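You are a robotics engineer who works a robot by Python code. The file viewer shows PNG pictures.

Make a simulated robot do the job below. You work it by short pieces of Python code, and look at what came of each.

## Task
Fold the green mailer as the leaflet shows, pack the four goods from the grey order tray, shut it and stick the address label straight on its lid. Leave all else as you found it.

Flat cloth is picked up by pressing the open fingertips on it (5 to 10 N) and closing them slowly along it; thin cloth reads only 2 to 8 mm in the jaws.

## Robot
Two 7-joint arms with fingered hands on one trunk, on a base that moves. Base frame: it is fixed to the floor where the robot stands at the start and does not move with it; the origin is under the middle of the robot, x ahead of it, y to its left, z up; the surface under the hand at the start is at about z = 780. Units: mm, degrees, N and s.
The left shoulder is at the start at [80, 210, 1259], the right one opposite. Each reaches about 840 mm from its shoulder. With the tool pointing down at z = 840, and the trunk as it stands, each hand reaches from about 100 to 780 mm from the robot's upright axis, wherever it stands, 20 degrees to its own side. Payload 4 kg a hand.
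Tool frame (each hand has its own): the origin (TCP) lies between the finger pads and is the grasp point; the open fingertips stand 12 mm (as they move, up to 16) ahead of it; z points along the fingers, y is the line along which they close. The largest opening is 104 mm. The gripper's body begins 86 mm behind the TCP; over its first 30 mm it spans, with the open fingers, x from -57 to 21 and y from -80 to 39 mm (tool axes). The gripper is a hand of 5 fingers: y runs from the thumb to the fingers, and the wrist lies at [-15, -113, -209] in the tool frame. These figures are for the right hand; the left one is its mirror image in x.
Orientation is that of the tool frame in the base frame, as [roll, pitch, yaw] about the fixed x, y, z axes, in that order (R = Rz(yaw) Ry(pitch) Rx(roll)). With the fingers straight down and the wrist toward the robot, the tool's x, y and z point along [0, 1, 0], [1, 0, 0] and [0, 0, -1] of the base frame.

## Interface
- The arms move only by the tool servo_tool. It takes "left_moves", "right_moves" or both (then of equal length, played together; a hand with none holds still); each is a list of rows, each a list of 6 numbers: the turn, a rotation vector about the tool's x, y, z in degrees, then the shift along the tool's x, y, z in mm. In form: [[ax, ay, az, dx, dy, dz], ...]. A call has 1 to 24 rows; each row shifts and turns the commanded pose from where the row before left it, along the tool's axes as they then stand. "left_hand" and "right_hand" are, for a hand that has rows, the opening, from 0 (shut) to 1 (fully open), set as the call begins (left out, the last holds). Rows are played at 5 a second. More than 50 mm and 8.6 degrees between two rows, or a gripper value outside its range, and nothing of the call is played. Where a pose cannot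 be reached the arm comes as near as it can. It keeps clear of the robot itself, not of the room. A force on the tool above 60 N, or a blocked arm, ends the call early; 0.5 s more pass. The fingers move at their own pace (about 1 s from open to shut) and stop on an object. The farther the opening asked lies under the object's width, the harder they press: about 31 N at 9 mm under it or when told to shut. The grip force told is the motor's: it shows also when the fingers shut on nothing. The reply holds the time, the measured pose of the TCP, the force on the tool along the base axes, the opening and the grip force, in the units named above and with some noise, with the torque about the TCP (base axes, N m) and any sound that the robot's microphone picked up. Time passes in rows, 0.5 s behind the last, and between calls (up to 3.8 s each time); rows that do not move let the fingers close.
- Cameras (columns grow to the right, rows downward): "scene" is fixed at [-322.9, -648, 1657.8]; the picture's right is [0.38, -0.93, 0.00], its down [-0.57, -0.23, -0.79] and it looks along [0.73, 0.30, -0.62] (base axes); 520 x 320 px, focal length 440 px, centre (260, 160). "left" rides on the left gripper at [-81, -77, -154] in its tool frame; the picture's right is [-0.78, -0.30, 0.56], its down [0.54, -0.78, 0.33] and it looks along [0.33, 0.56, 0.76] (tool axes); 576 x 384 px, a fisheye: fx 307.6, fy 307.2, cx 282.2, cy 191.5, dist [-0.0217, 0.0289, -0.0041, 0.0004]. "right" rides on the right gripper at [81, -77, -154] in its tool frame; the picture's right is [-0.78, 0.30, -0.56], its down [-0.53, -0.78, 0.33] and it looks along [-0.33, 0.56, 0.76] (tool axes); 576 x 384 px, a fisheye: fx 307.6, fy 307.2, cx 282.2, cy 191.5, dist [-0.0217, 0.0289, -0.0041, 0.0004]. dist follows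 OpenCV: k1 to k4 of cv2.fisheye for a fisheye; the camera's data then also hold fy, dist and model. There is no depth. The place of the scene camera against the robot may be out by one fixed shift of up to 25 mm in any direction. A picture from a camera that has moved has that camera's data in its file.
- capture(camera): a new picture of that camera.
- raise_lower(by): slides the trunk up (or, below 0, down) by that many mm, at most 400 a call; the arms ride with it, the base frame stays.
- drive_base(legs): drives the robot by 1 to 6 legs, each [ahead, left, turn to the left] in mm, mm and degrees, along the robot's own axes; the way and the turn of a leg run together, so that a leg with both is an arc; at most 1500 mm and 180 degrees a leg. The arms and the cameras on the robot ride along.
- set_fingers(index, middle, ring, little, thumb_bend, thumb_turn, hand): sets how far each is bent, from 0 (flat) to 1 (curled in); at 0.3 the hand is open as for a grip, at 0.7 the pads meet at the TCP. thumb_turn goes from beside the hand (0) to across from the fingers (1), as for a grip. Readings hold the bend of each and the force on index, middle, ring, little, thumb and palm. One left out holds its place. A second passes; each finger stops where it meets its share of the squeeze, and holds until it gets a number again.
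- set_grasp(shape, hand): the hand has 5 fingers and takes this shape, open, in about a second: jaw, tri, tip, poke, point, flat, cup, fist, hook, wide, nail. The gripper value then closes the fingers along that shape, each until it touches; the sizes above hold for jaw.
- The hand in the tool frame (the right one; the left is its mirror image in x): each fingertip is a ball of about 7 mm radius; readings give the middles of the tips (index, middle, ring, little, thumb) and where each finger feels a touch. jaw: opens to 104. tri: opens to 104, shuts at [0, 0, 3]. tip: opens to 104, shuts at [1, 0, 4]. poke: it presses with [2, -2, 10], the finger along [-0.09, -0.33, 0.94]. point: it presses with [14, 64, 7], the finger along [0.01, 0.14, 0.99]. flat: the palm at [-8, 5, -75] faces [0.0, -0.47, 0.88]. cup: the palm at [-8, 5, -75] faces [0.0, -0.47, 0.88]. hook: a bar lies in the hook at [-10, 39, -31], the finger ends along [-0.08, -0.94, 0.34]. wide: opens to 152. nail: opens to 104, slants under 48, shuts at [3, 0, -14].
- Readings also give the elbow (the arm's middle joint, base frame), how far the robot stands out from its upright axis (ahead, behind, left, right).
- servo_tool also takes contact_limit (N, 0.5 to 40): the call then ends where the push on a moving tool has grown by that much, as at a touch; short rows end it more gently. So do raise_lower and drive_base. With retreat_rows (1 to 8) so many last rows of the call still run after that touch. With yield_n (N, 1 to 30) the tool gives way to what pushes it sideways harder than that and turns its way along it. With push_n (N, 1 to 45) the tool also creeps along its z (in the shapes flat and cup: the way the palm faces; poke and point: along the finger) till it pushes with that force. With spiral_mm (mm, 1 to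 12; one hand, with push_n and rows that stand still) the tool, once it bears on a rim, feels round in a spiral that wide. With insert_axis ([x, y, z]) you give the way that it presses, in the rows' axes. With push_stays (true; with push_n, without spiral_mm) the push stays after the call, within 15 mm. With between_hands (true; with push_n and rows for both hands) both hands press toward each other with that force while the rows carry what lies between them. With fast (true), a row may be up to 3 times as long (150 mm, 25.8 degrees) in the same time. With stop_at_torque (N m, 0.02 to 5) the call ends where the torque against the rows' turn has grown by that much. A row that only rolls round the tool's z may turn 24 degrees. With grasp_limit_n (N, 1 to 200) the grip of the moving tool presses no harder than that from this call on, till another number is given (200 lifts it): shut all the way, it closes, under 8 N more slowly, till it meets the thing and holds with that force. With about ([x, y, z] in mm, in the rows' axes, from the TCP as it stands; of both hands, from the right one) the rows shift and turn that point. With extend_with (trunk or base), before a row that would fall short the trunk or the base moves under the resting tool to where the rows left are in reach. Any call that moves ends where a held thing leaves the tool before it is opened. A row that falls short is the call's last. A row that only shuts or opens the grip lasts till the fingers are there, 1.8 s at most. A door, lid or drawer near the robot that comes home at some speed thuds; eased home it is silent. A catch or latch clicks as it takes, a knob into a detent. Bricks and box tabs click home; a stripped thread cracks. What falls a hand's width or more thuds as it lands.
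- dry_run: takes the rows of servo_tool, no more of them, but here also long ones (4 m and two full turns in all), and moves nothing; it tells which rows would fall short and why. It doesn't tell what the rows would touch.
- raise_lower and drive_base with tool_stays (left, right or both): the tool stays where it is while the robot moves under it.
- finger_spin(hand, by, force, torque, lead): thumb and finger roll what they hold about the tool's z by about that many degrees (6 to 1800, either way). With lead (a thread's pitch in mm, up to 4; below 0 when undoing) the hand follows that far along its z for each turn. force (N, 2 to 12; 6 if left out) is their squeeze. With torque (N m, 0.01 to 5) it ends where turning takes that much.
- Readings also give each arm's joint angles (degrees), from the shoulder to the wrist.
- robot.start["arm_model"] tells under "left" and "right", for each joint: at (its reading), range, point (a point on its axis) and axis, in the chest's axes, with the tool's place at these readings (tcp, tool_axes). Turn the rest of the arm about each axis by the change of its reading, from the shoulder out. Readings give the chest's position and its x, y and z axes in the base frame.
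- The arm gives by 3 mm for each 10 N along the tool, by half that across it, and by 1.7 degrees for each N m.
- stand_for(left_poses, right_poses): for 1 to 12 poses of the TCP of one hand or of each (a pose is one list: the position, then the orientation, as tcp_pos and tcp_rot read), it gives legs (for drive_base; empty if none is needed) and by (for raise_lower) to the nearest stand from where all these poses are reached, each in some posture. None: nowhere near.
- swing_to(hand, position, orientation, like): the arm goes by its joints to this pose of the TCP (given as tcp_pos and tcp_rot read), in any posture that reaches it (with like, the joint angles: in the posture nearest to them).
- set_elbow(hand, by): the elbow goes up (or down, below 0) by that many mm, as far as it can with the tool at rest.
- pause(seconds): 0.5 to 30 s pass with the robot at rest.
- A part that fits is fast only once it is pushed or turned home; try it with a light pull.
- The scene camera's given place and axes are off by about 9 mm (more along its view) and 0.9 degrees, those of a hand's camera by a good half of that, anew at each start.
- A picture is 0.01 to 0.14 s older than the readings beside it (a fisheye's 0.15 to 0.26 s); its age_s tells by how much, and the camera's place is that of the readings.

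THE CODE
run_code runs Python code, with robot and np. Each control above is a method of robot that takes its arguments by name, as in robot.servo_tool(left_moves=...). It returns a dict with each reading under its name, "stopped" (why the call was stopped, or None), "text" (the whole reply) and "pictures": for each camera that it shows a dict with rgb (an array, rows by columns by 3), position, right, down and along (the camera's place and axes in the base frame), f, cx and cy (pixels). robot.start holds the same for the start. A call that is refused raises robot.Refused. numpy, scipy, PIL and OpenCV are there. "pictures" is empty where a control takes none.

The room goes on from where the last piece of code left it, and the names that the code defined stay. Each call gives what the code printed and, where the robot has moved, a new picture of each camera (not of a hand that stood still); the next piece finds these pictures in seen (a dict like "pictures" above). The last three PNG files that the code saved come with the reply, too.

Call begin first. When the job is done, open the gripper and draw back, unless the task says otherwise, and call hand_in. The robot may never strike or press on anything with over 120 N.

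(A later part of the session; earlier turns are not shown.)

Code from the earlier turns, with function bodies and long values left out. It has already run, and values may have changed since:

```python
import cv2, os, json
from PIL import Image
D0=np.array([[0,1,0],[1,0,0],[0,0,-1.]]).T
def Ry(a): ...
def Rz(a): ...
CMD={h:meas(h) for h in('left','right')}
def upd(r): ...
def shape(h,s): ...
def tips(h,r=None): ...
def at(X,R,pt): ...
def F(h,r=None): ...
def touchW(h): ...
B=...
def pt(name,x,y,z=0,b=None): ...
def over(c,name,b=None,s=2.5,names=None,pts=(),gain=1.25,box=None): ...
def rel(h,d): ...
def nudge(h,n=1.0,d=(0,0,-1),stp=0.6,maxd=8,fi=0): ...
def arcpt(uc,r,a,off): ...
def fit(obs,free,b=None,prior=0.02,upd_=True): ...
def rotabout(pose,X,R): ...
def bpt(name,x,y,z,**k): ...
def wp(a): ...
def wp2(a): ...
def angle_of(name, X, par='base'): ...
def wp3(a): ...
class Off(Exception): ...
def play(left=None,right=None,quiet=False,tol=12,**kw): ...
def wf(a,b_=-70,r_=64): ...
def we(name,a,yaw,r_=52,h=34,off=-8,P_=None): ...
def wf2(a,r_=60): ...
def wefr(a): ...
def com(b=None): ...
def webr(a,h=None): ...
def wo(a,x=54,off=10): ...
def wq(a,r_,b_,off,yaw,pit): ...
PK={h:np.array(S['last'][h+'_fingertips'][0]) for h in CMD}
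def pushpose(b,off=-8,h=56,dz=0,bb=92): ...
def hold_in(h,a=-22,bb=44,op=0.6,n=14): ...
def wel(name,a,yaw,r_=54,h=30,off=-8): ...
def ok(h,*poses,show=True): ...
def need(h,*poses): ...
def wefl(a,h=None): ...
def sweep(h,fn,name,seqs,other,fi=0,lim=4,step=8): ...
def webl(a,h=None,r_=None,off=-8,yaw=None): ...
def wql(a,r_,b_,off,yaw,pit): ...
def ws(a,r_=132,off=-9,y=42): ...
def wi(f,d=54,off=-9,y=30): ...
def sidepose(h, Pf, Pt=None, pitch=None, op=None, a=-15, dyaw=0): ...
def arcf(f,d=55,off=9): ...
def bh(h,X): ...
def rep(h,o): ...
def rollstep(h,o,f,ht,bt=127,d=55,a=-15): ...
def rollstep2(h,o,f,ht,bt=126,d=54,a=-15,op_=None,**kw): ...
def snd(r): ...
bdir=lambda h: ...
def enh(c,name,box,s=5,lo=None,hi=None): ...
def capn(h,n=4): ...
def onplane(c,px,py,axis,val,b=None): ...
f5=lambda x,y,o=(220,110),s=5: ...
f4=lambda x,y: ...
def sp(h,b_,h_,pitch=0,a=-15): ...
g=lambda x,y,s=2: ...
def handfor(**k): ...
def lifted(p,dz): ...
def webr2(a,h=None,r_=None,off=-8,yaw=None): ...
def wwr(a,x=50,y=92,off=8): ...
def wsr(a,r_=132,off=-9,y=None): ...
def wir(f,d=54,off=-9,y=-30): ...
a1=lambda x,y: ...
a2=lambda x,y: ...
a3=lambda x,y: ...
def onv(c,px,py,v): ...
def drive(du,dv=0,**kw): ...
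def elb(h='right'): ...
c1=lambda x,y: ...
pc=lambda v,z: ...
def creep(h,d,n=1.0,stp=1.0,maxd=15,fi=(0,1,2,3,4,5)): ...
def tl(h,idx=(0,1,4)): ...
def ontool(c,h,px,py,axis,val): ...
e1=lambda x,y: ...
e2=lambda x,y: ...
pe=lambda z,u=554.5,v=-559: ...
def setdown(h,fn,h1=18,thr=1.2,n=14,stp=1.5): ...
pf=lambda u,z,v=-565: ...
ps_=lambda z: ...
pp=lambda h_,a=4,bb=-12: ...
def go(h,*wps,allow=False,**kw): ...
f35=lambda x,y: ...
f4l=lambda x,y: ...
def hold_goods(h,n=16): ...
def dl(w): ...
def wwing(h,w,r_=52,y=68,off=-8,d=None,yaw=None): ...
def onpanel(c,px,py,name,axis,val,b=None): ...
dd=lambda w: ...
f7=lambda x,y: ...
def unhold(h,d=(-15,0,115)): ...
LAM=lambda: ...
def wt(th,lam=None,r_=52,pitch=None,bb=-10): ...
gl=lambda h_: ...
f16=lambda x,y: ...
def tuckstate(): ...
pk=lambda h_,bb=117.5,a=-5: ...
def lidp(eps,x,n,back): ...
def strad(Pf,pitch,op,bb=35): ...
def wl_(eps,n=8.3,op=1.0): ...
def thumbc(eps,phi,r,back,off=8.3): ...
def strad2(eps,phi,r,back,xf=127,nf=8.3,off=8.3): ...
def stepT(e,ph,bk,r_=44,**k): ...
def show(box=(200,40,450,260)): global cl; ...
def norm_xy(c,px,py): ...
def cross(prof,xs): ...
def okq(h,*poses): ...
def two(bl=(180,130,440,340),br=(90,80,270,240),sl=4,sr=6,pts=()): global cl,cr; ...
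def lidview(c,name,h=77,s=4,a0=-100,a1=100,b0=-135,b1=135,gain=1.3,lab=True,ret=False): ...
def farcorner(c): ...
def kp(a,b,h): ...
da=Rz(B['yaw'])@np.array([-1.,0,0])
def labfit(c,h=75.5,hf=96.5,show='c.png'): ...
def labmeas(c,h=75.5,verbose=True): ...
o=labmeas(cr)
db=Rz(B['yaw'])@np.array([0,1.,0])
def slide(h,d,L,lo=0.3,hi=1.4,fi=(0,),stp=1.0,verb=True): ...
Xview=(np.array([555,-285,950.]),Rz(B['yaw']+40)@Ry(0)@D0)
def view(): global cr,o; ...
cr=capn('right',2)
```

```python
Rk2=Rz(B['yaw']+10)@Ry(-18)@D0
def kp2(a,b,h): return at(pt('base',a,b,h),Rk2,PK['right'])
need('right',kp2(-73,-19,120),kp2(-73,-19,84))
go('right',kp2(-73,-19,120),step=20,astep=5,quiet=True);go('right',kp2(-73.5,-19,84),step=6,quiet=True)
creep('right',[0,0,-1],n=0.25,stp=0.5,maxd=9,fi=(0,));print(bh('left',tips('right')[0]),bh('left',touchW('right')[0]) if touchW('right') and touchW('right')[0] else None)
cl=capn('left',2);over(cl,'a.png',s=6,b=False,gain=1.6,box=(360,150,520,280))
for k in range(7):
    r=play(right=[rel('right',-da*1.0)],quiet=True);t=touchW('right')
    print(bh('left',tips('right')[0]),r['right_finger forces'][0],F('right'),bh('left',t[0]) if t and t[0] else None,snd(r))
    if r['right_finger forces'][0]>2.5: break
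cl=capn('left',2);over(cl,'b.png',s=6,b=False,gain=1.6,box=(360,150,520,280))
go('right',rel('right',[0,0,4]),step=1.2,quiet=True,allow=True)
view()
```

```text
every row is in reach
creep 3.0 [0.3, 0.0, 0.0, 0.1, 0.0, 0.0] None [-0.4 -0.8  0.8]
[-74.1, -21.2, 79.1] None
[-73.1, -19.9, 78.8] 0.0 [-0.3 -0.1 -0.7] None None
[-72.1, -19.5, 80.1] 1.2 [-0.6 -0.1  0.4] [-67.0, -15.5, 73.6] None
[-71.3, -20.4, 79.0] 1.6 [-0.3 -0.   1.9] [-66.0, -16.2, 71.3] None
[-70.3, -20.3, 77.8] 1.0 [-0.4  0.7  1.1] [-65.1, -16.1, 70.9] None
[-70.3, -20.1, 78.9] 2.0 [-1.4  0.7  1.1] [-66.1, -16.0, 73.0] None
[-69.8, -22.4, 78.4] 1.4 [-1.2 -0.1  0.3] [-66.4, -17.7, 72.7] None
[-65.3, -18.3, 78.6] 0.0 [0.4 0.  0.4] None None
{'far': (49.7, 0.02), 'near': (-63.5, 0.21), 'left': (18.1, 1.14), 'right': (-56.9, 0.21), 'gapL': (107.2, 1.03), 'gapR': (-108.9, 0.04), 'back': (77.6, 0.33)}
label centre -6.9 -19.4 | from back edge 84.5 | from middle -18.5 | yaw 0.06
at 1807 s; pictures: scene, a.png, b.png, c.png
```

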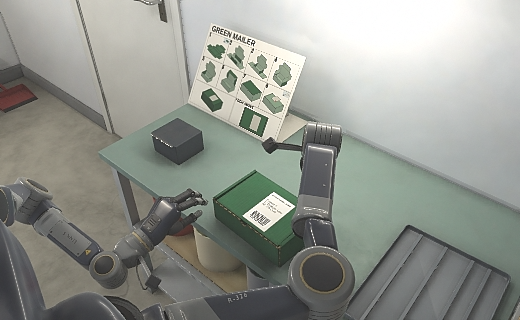

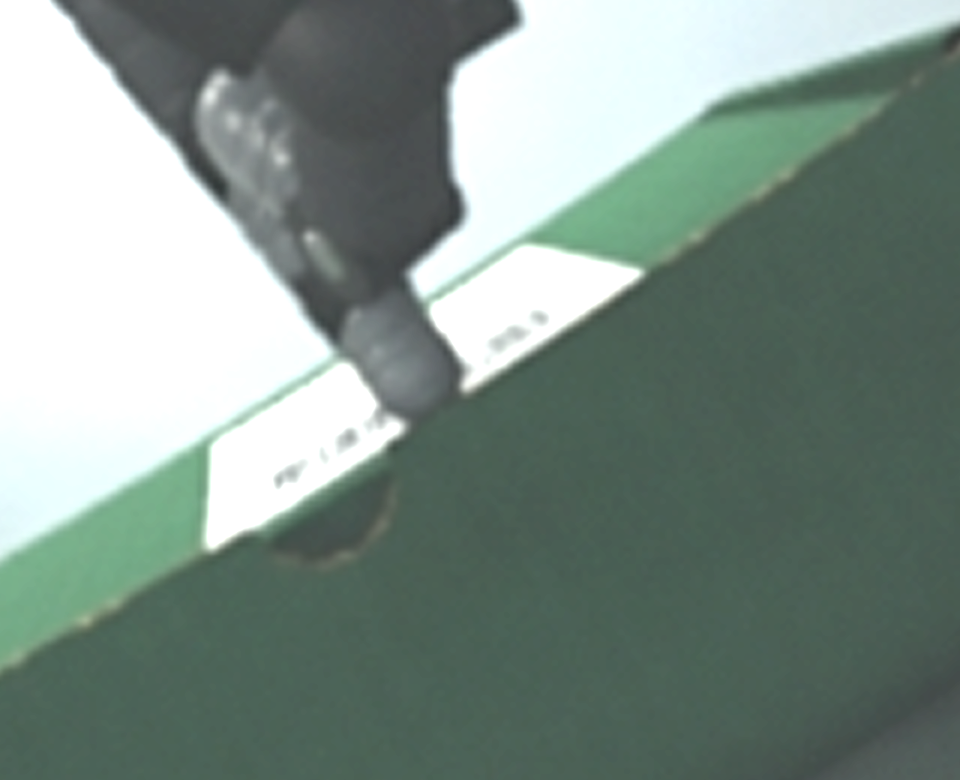

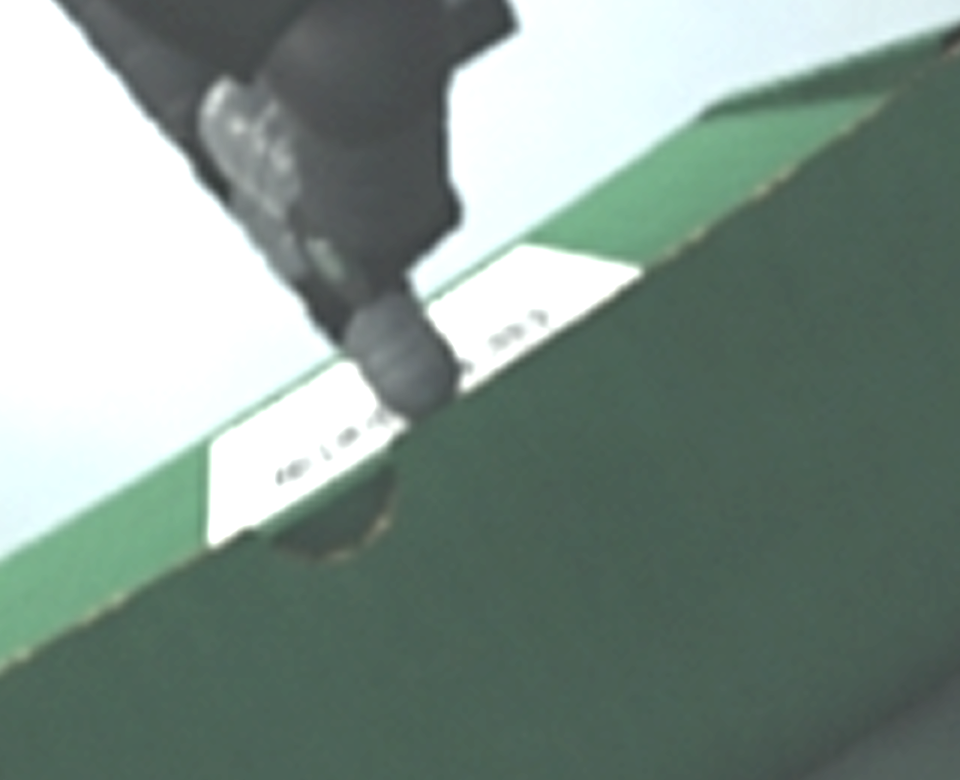

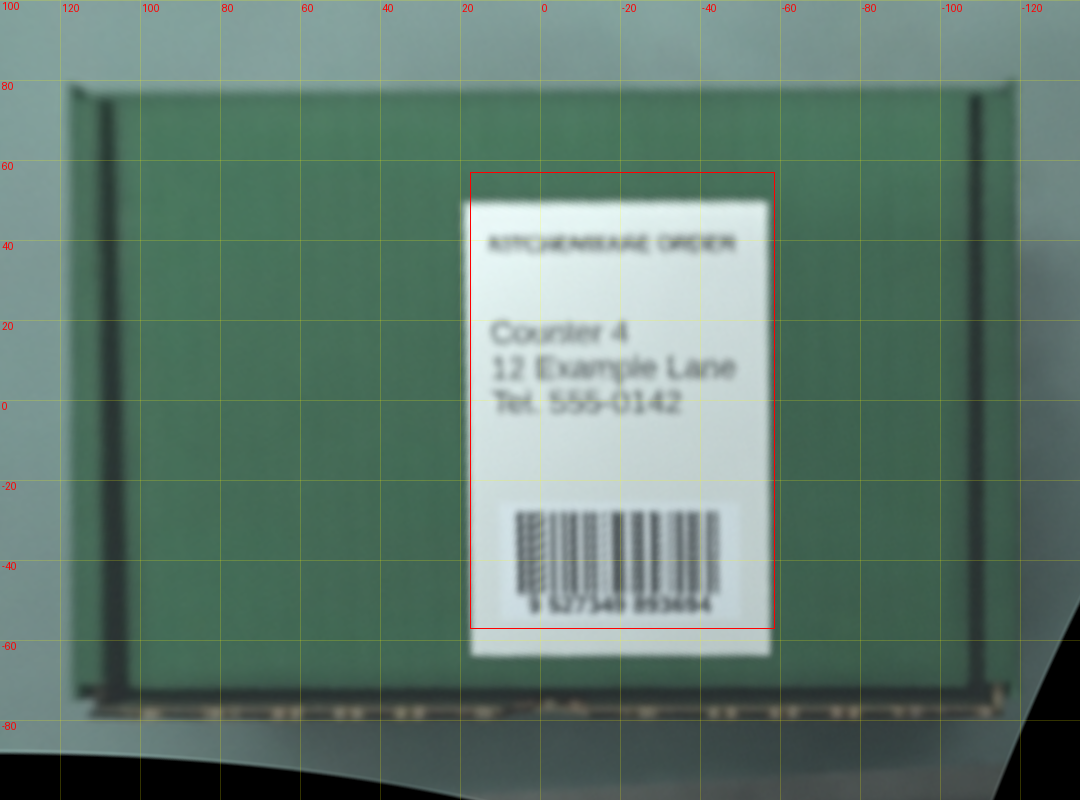

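```python
go('right',kp2(-66,-20,120),step=20,astep=5,quiet=True);go('right',kp2(-66.5,-20,83.5),step=6,quiet=True)
creep('right',[0,0,-1],n=0.3,stp=0.5,maxd=9,fi=(0,));print(bh('left',tips('right')[0]))
slide('right',-da,9,lo=0.35,hi=1.2)
go('right',rel('right',[0,0,4]),step=1.2,quiet=True,allow=True)
view()
```

```text
creep 2.5 [0.5, 0.1, 0.0, 0.1, 0.0, 0.0] [[433.8, -211.8, 854.3], None, None, None, None] [ 0.4  0.4 -0.2]
[-67.8, -20.2, 78.5]
([-68.1, -21.0, 76.8], 0.9)
([-67.7, -19.7, 78.9], 0.9)
([-65.0, -20.5, 78.9], 0.0)
([-64.6, -20.8, 78.1], 0.9)
([-62.7, -20.1, 79.4], 2.2)
([-62.0, -21.1, 78.8], 1.9)
([-59.7, -19.3, 79.4], 0.0)
([-60.2, -21.4, 78.7], 0.5)
([-58.7, -18.0, 78.5], 0.0)
{'far': (49.0, 0.51), 'near': (-64.3, 0.66), 'left': (17.2, 1.48), 'right': (-57.9, 0.54), 'gapL': (106.2, 1.36), 'gapR': (-109.8, 0.39), 'back': (76.8, 0.7)}
label centre -7.6 -20.4 | from back edge 84.4 | from middle -18.6 | yaw 0.1
at 1823 s; pictures: scene, c.png
```

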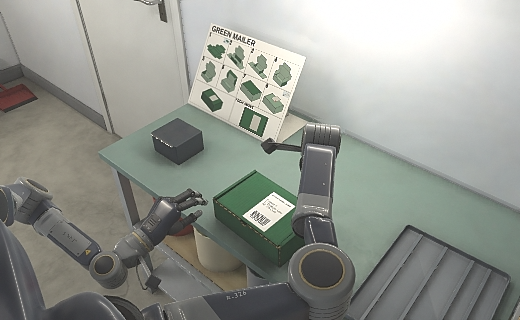

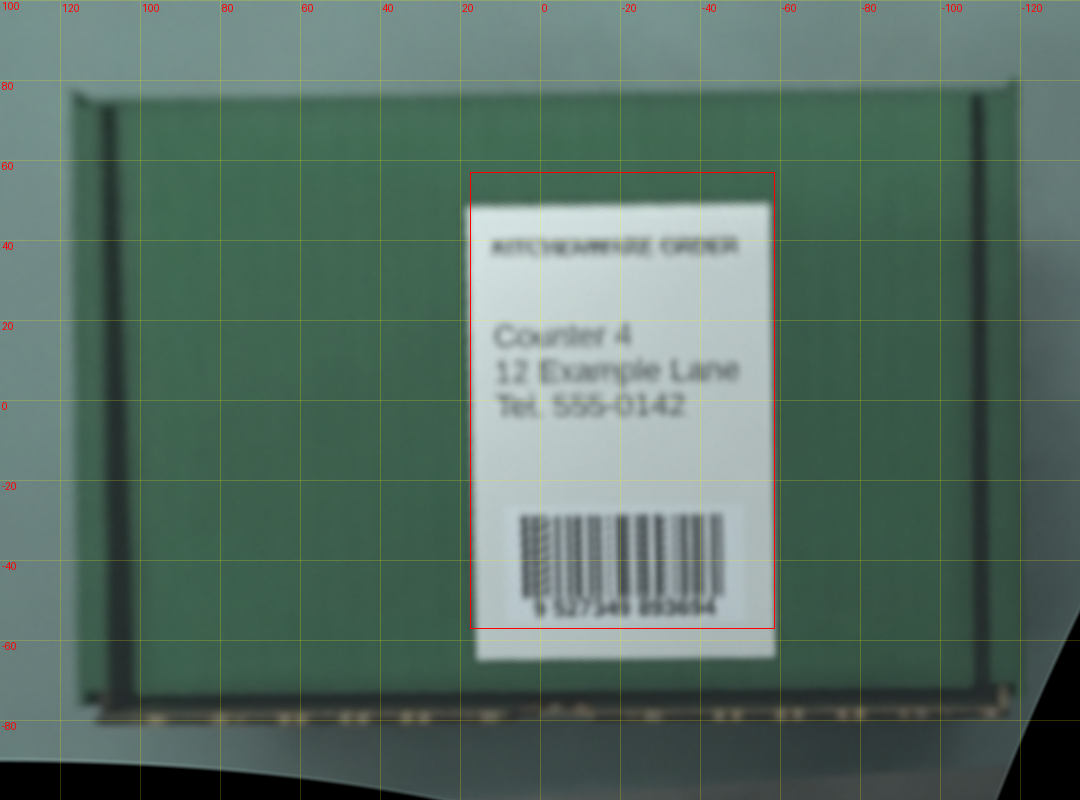

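```python
def dab(a,b,n=8):
    hc=79.9+0.028*(a+8)
    go('right',kp(a,b,hc+7),step=14,quiet=True,allow=True)
    r=play(right=[kp(a,b,hc+3),kp(a,b,hc),kp(a,b,hc-1.5),kp(a,b,hc-1.5)],quiet=True)
    for k in range(4):
        f=r['right_finger forces'][0]
        if f>n-1.2: break
        r=play(right=[rel('right',[0,0,-min((n-f)*0.4,2.2)])]*3,quiet=True)
    f=r['right_finger forces'][0];print((a,b),f,bh('left',tips('right')[0]),snd(r))
    go('right',kp(a,b,hc+7),step=3.5,quiet=True,allow=True)
go('right',kp(-8,-22,120),step=20,astep=5,quiet=True)
for a,b in((-8,-23),(15,-23),(38,-23),(-31,-23),(-55,-23)): dab(a,b)
view()
```

```text
(-8, -23) 7.5 [-7.4, -23.0, 80.0] None
(15, -23) 7.4 [14.8, -24.3, 81.1] None
(38, -23) 8.0 [37.2, -24.4, 81.2] None
(-31, -23) 8.2 [-31.9, -23.1, 78.6] None
(-55, -23) 8.3 [-55.1, -25.0, 79.7] None
{'far': (49.6, 0.2), 'near': (-63.9, 0.43), 'left': (19.3, 1.28), 'right': (-55.9, 0.31), 'gapL': (108.5, 1.14), 'gapR': (-107.9, 0.16), 'back': (77.4, 0.44)}
label centre -7.1 -18.3 | from back edge 84.6 | from middle -18.6 | yaw 0.12
at 1849 s; pictures: scene, c.png
```

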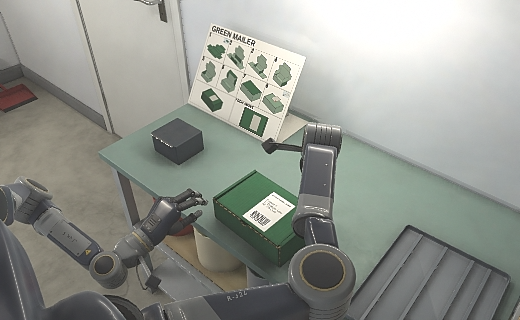

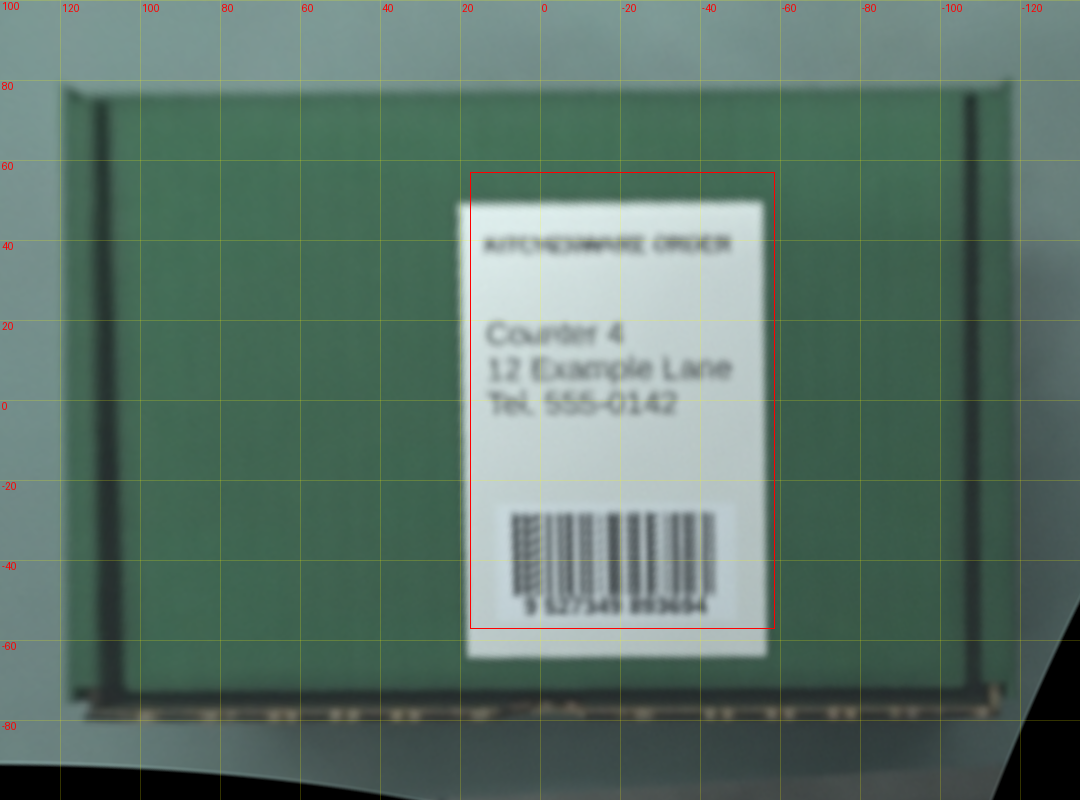

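```python
go('right',kp(-55,4,120),step=20,astep=5,quiet=True)
for a in(-55,-31,-8,15,38): dab(a,4)
for a in(38,15,-8,-31,-55): dab(a,-50)
dab(-8,-23,11)
view()
```

```text
(-55, 4) 7.1 [-55.3, 2.9, 78.0] None
(-31, 4) 8.3 [-32.4, 3.7, 78.8] None
(-8, 4) 8.1 [-11.8, 2.5, 78.7] None
(15, 4) 7.3 [15.0, 3.4, 81.1] None
(38, 4) 7.1 [37.5, 4.2, 80.9] None
(38, -50) 7.9 [36.1, -49.8, 83.0] None
(15, -50) 7.2 [15.3, -50.4, 81.3] None
(-8, -50) 7.3 [-8.4, -48.5, 79.5] None
(-31, -50) 8.0 [-32.6, -51.6, 77.6] None
(-55, -50) 8.3 [-56.7, -50.9, 78.9] None
(-8, -23) 11.2 [-8.8, -23.4, 81.1] None
{'far': (50.4, 0.32), 'near': (-62.9, 0.45), 'left': (17.9, 1.34), 'right': (-57.3, 0.36), 'gapL': (107.0, 1.16), 'gapR': (-109.2, 0.22), 'back': (78.3, 0.45)}
label centre -6.2 -19.7 | from back edge 84.6 | from middle -18.6 | yaw 0.17
at 1895 s; pictures: scene, c.png
```

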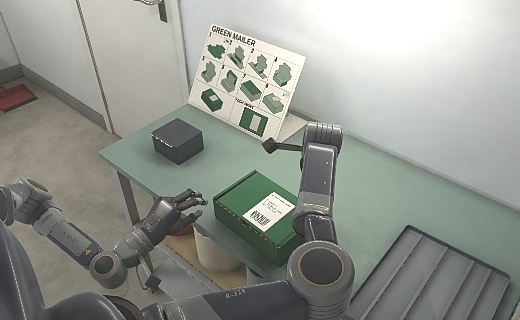

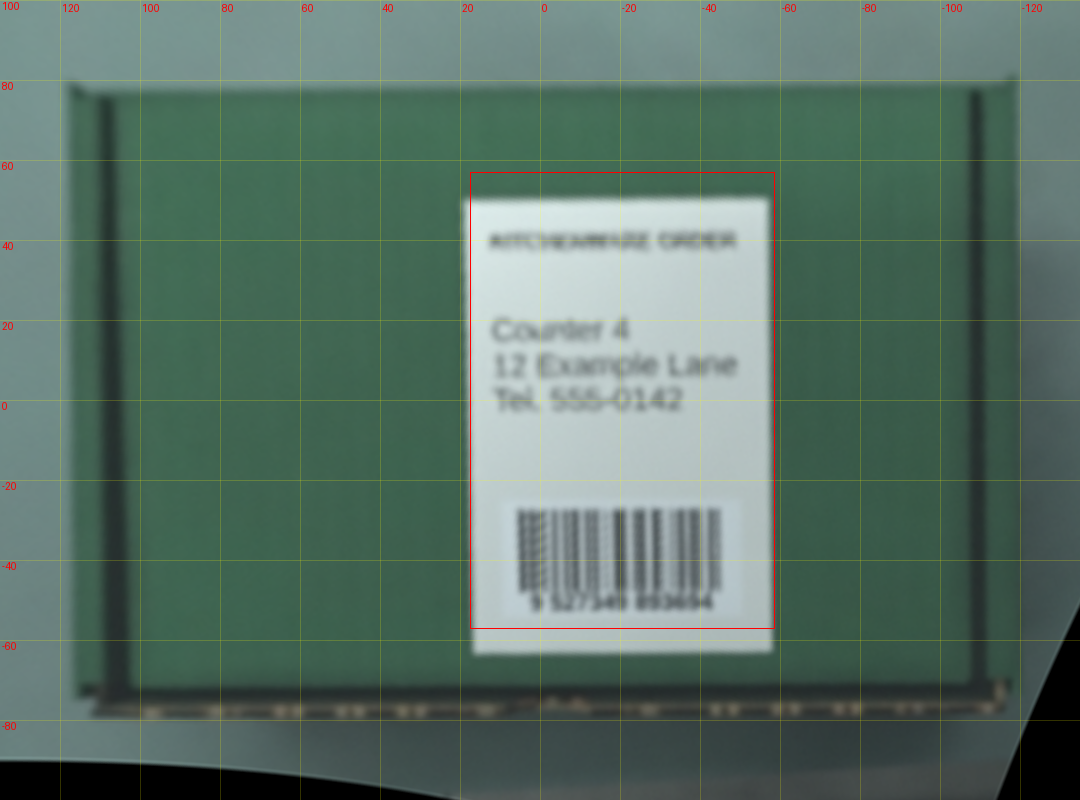

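```python
Xr=(np.array([430,-370,1010.]),Rz(10)@Ry(-10)@D0)
need('right',Xr);go('right',Xr,quiet=True);print(elb('right'))
Xl=(np.array([330,0,930.]),Rz(-30)@Ry(-55)@D0)
need('left',Xl);go('left',rel('left',[-20,20,30]),Xl,quiet=True)
shape('left','jaw');shape('right','jaw')
play(left=[CMD['left']]*6,right=[CMD['right']]*6,left_hand=1.0,right_hand=1.0,grasp_limit_n=200)
r=upd(robot.pause(seconds=20));print(snd(r))
cs=capn('scene',3);cl=capn('left',3);cr=capn('right',3)
a=cv2.resize(robot.start['pictures']['scene']['rgb'],None,fx=2,fy=2,interpolation=cv2.INTER_CUBIC);b=cv2.resize(cs['rgb'],None,fx=2,fy=2,interpolation=cv2.INTER_CUBIC)
Image.fromarray(np.vstack([a,b])).save('a.png')
over(cl,'b.png',s=2.5,b=False,gain=1.3);over(cr,'c.png',s=2.5,b=False,gain=1.2)
```

```text
every row is in reach
[ 108. -654. 1156.]
every row is in reach
t=1902 stop=None
  left: p=[330.3  -0.5 931.3] err=[ 0.3 -0.5  1.3] F=[-0.4  0.4  0.3] w=103.0 ff=[0.0, 0.0, 0.1, 0.0, 0.1, 0.0]
  right: p=[ 427.1 -368.6 1007.6] err=[-2.9  1.4 -2.4] F=[0.4 0.  0.5] w=98.1 ff=[0.0, 0.1, 0.0, 0.0, 0.1, 0.0]
  > left joints allow a turn about the tool's z of: [20.0, -140.0]
  > right joints allow a turn about the tool's z of: [0.0, -160.0]
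None
at 1922 s; pictures: scene, right, left, a.png, b.png, c.png
```

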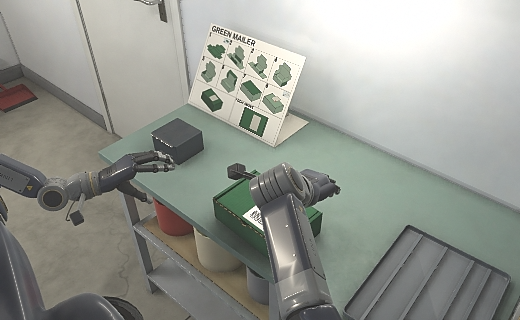

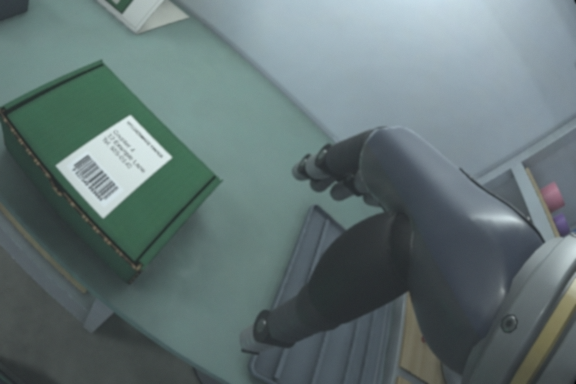

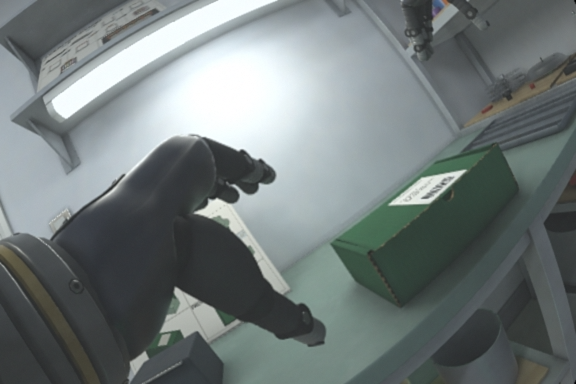

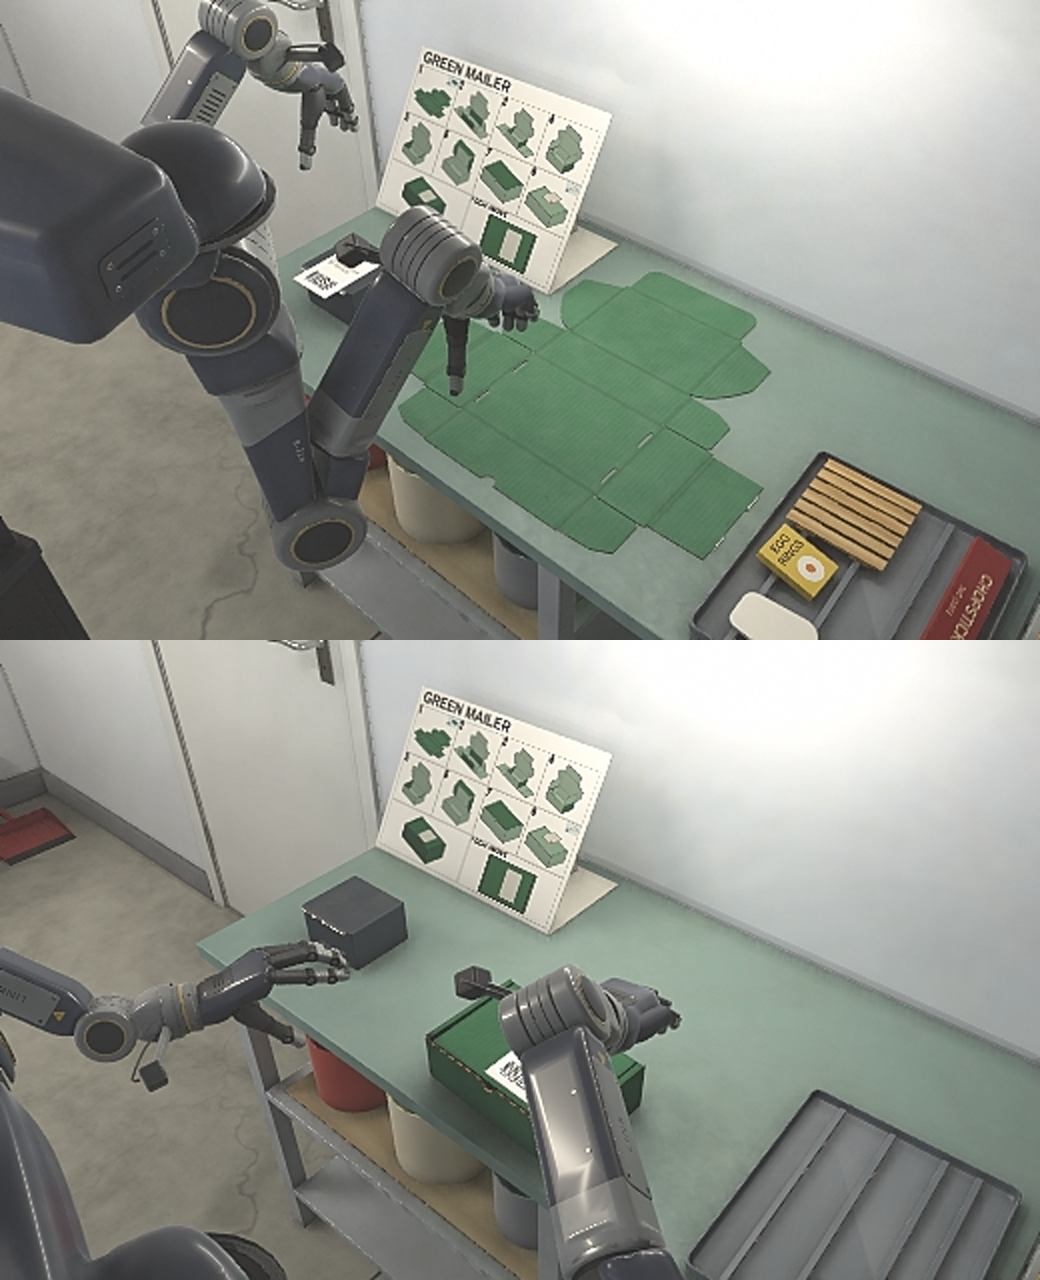

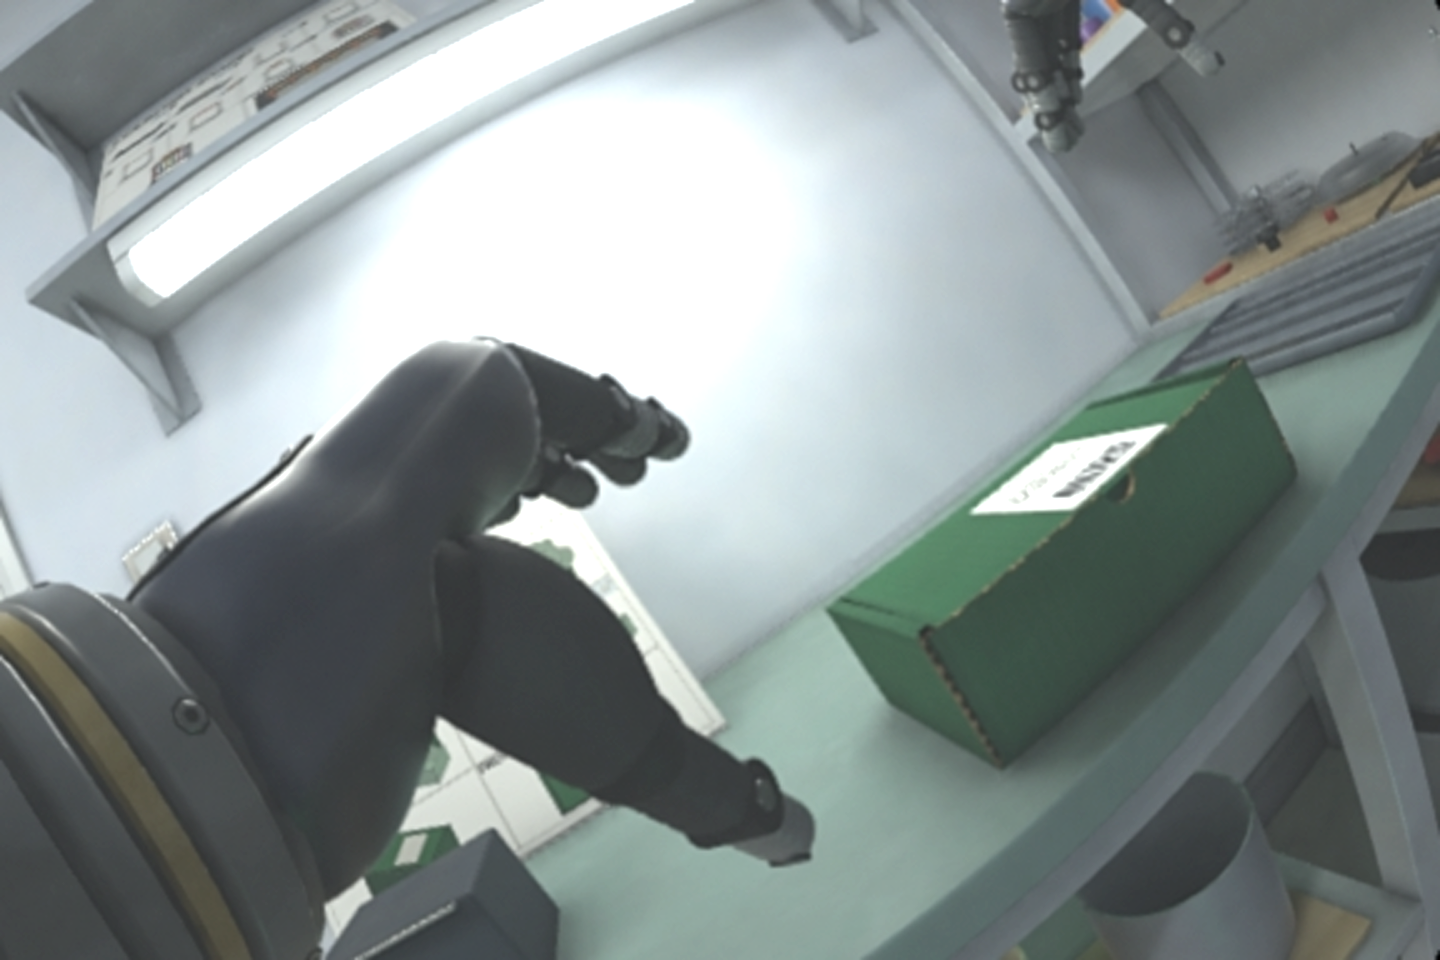

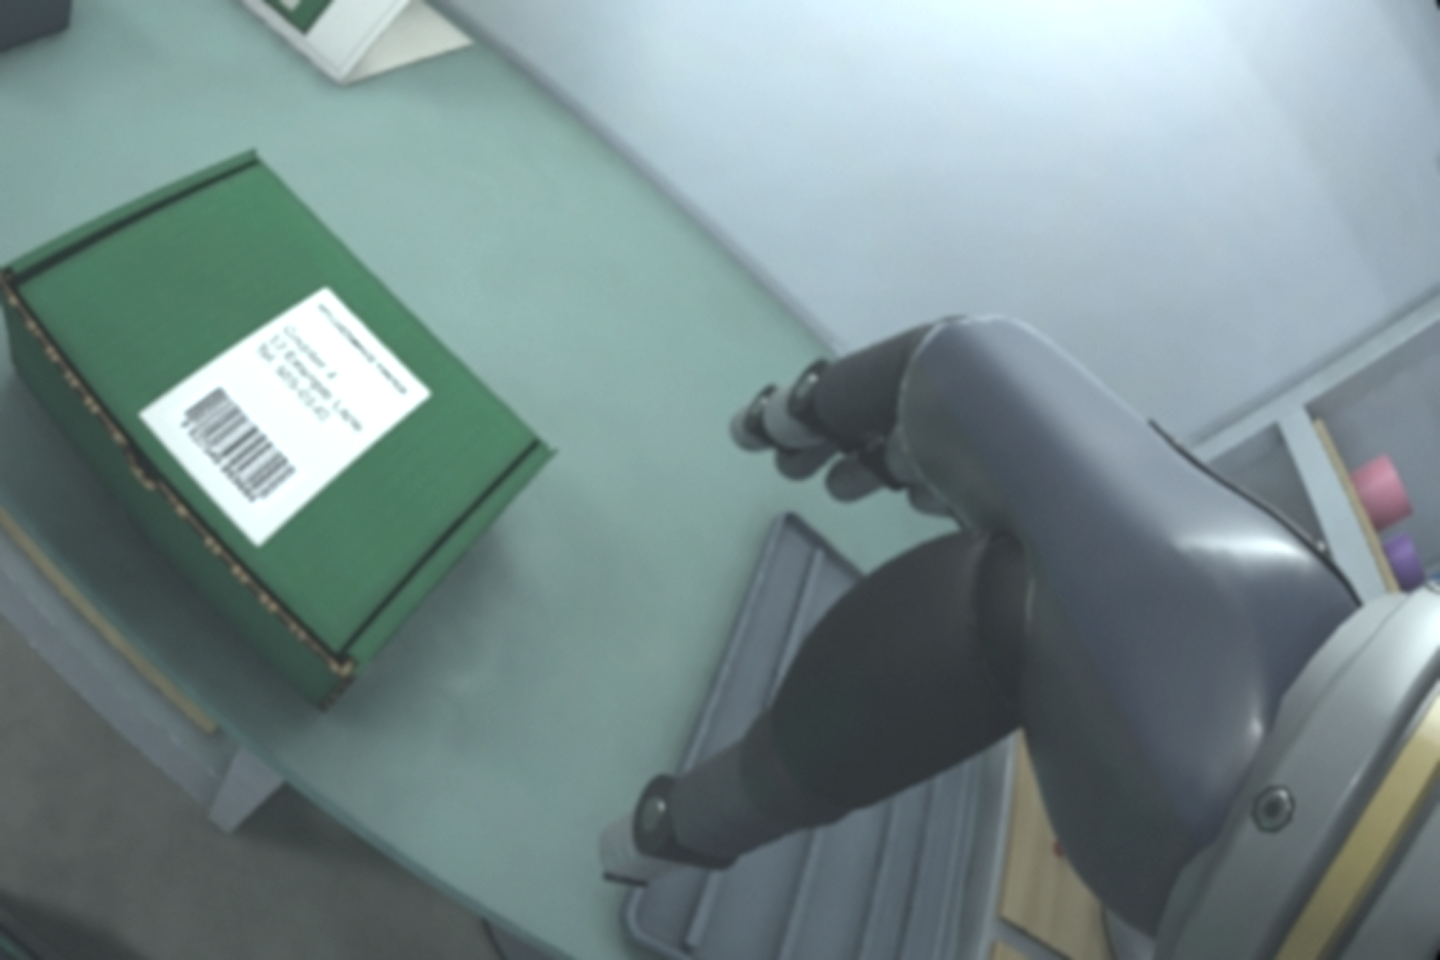

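Request:
hand_in()

```text
Handed in.
```

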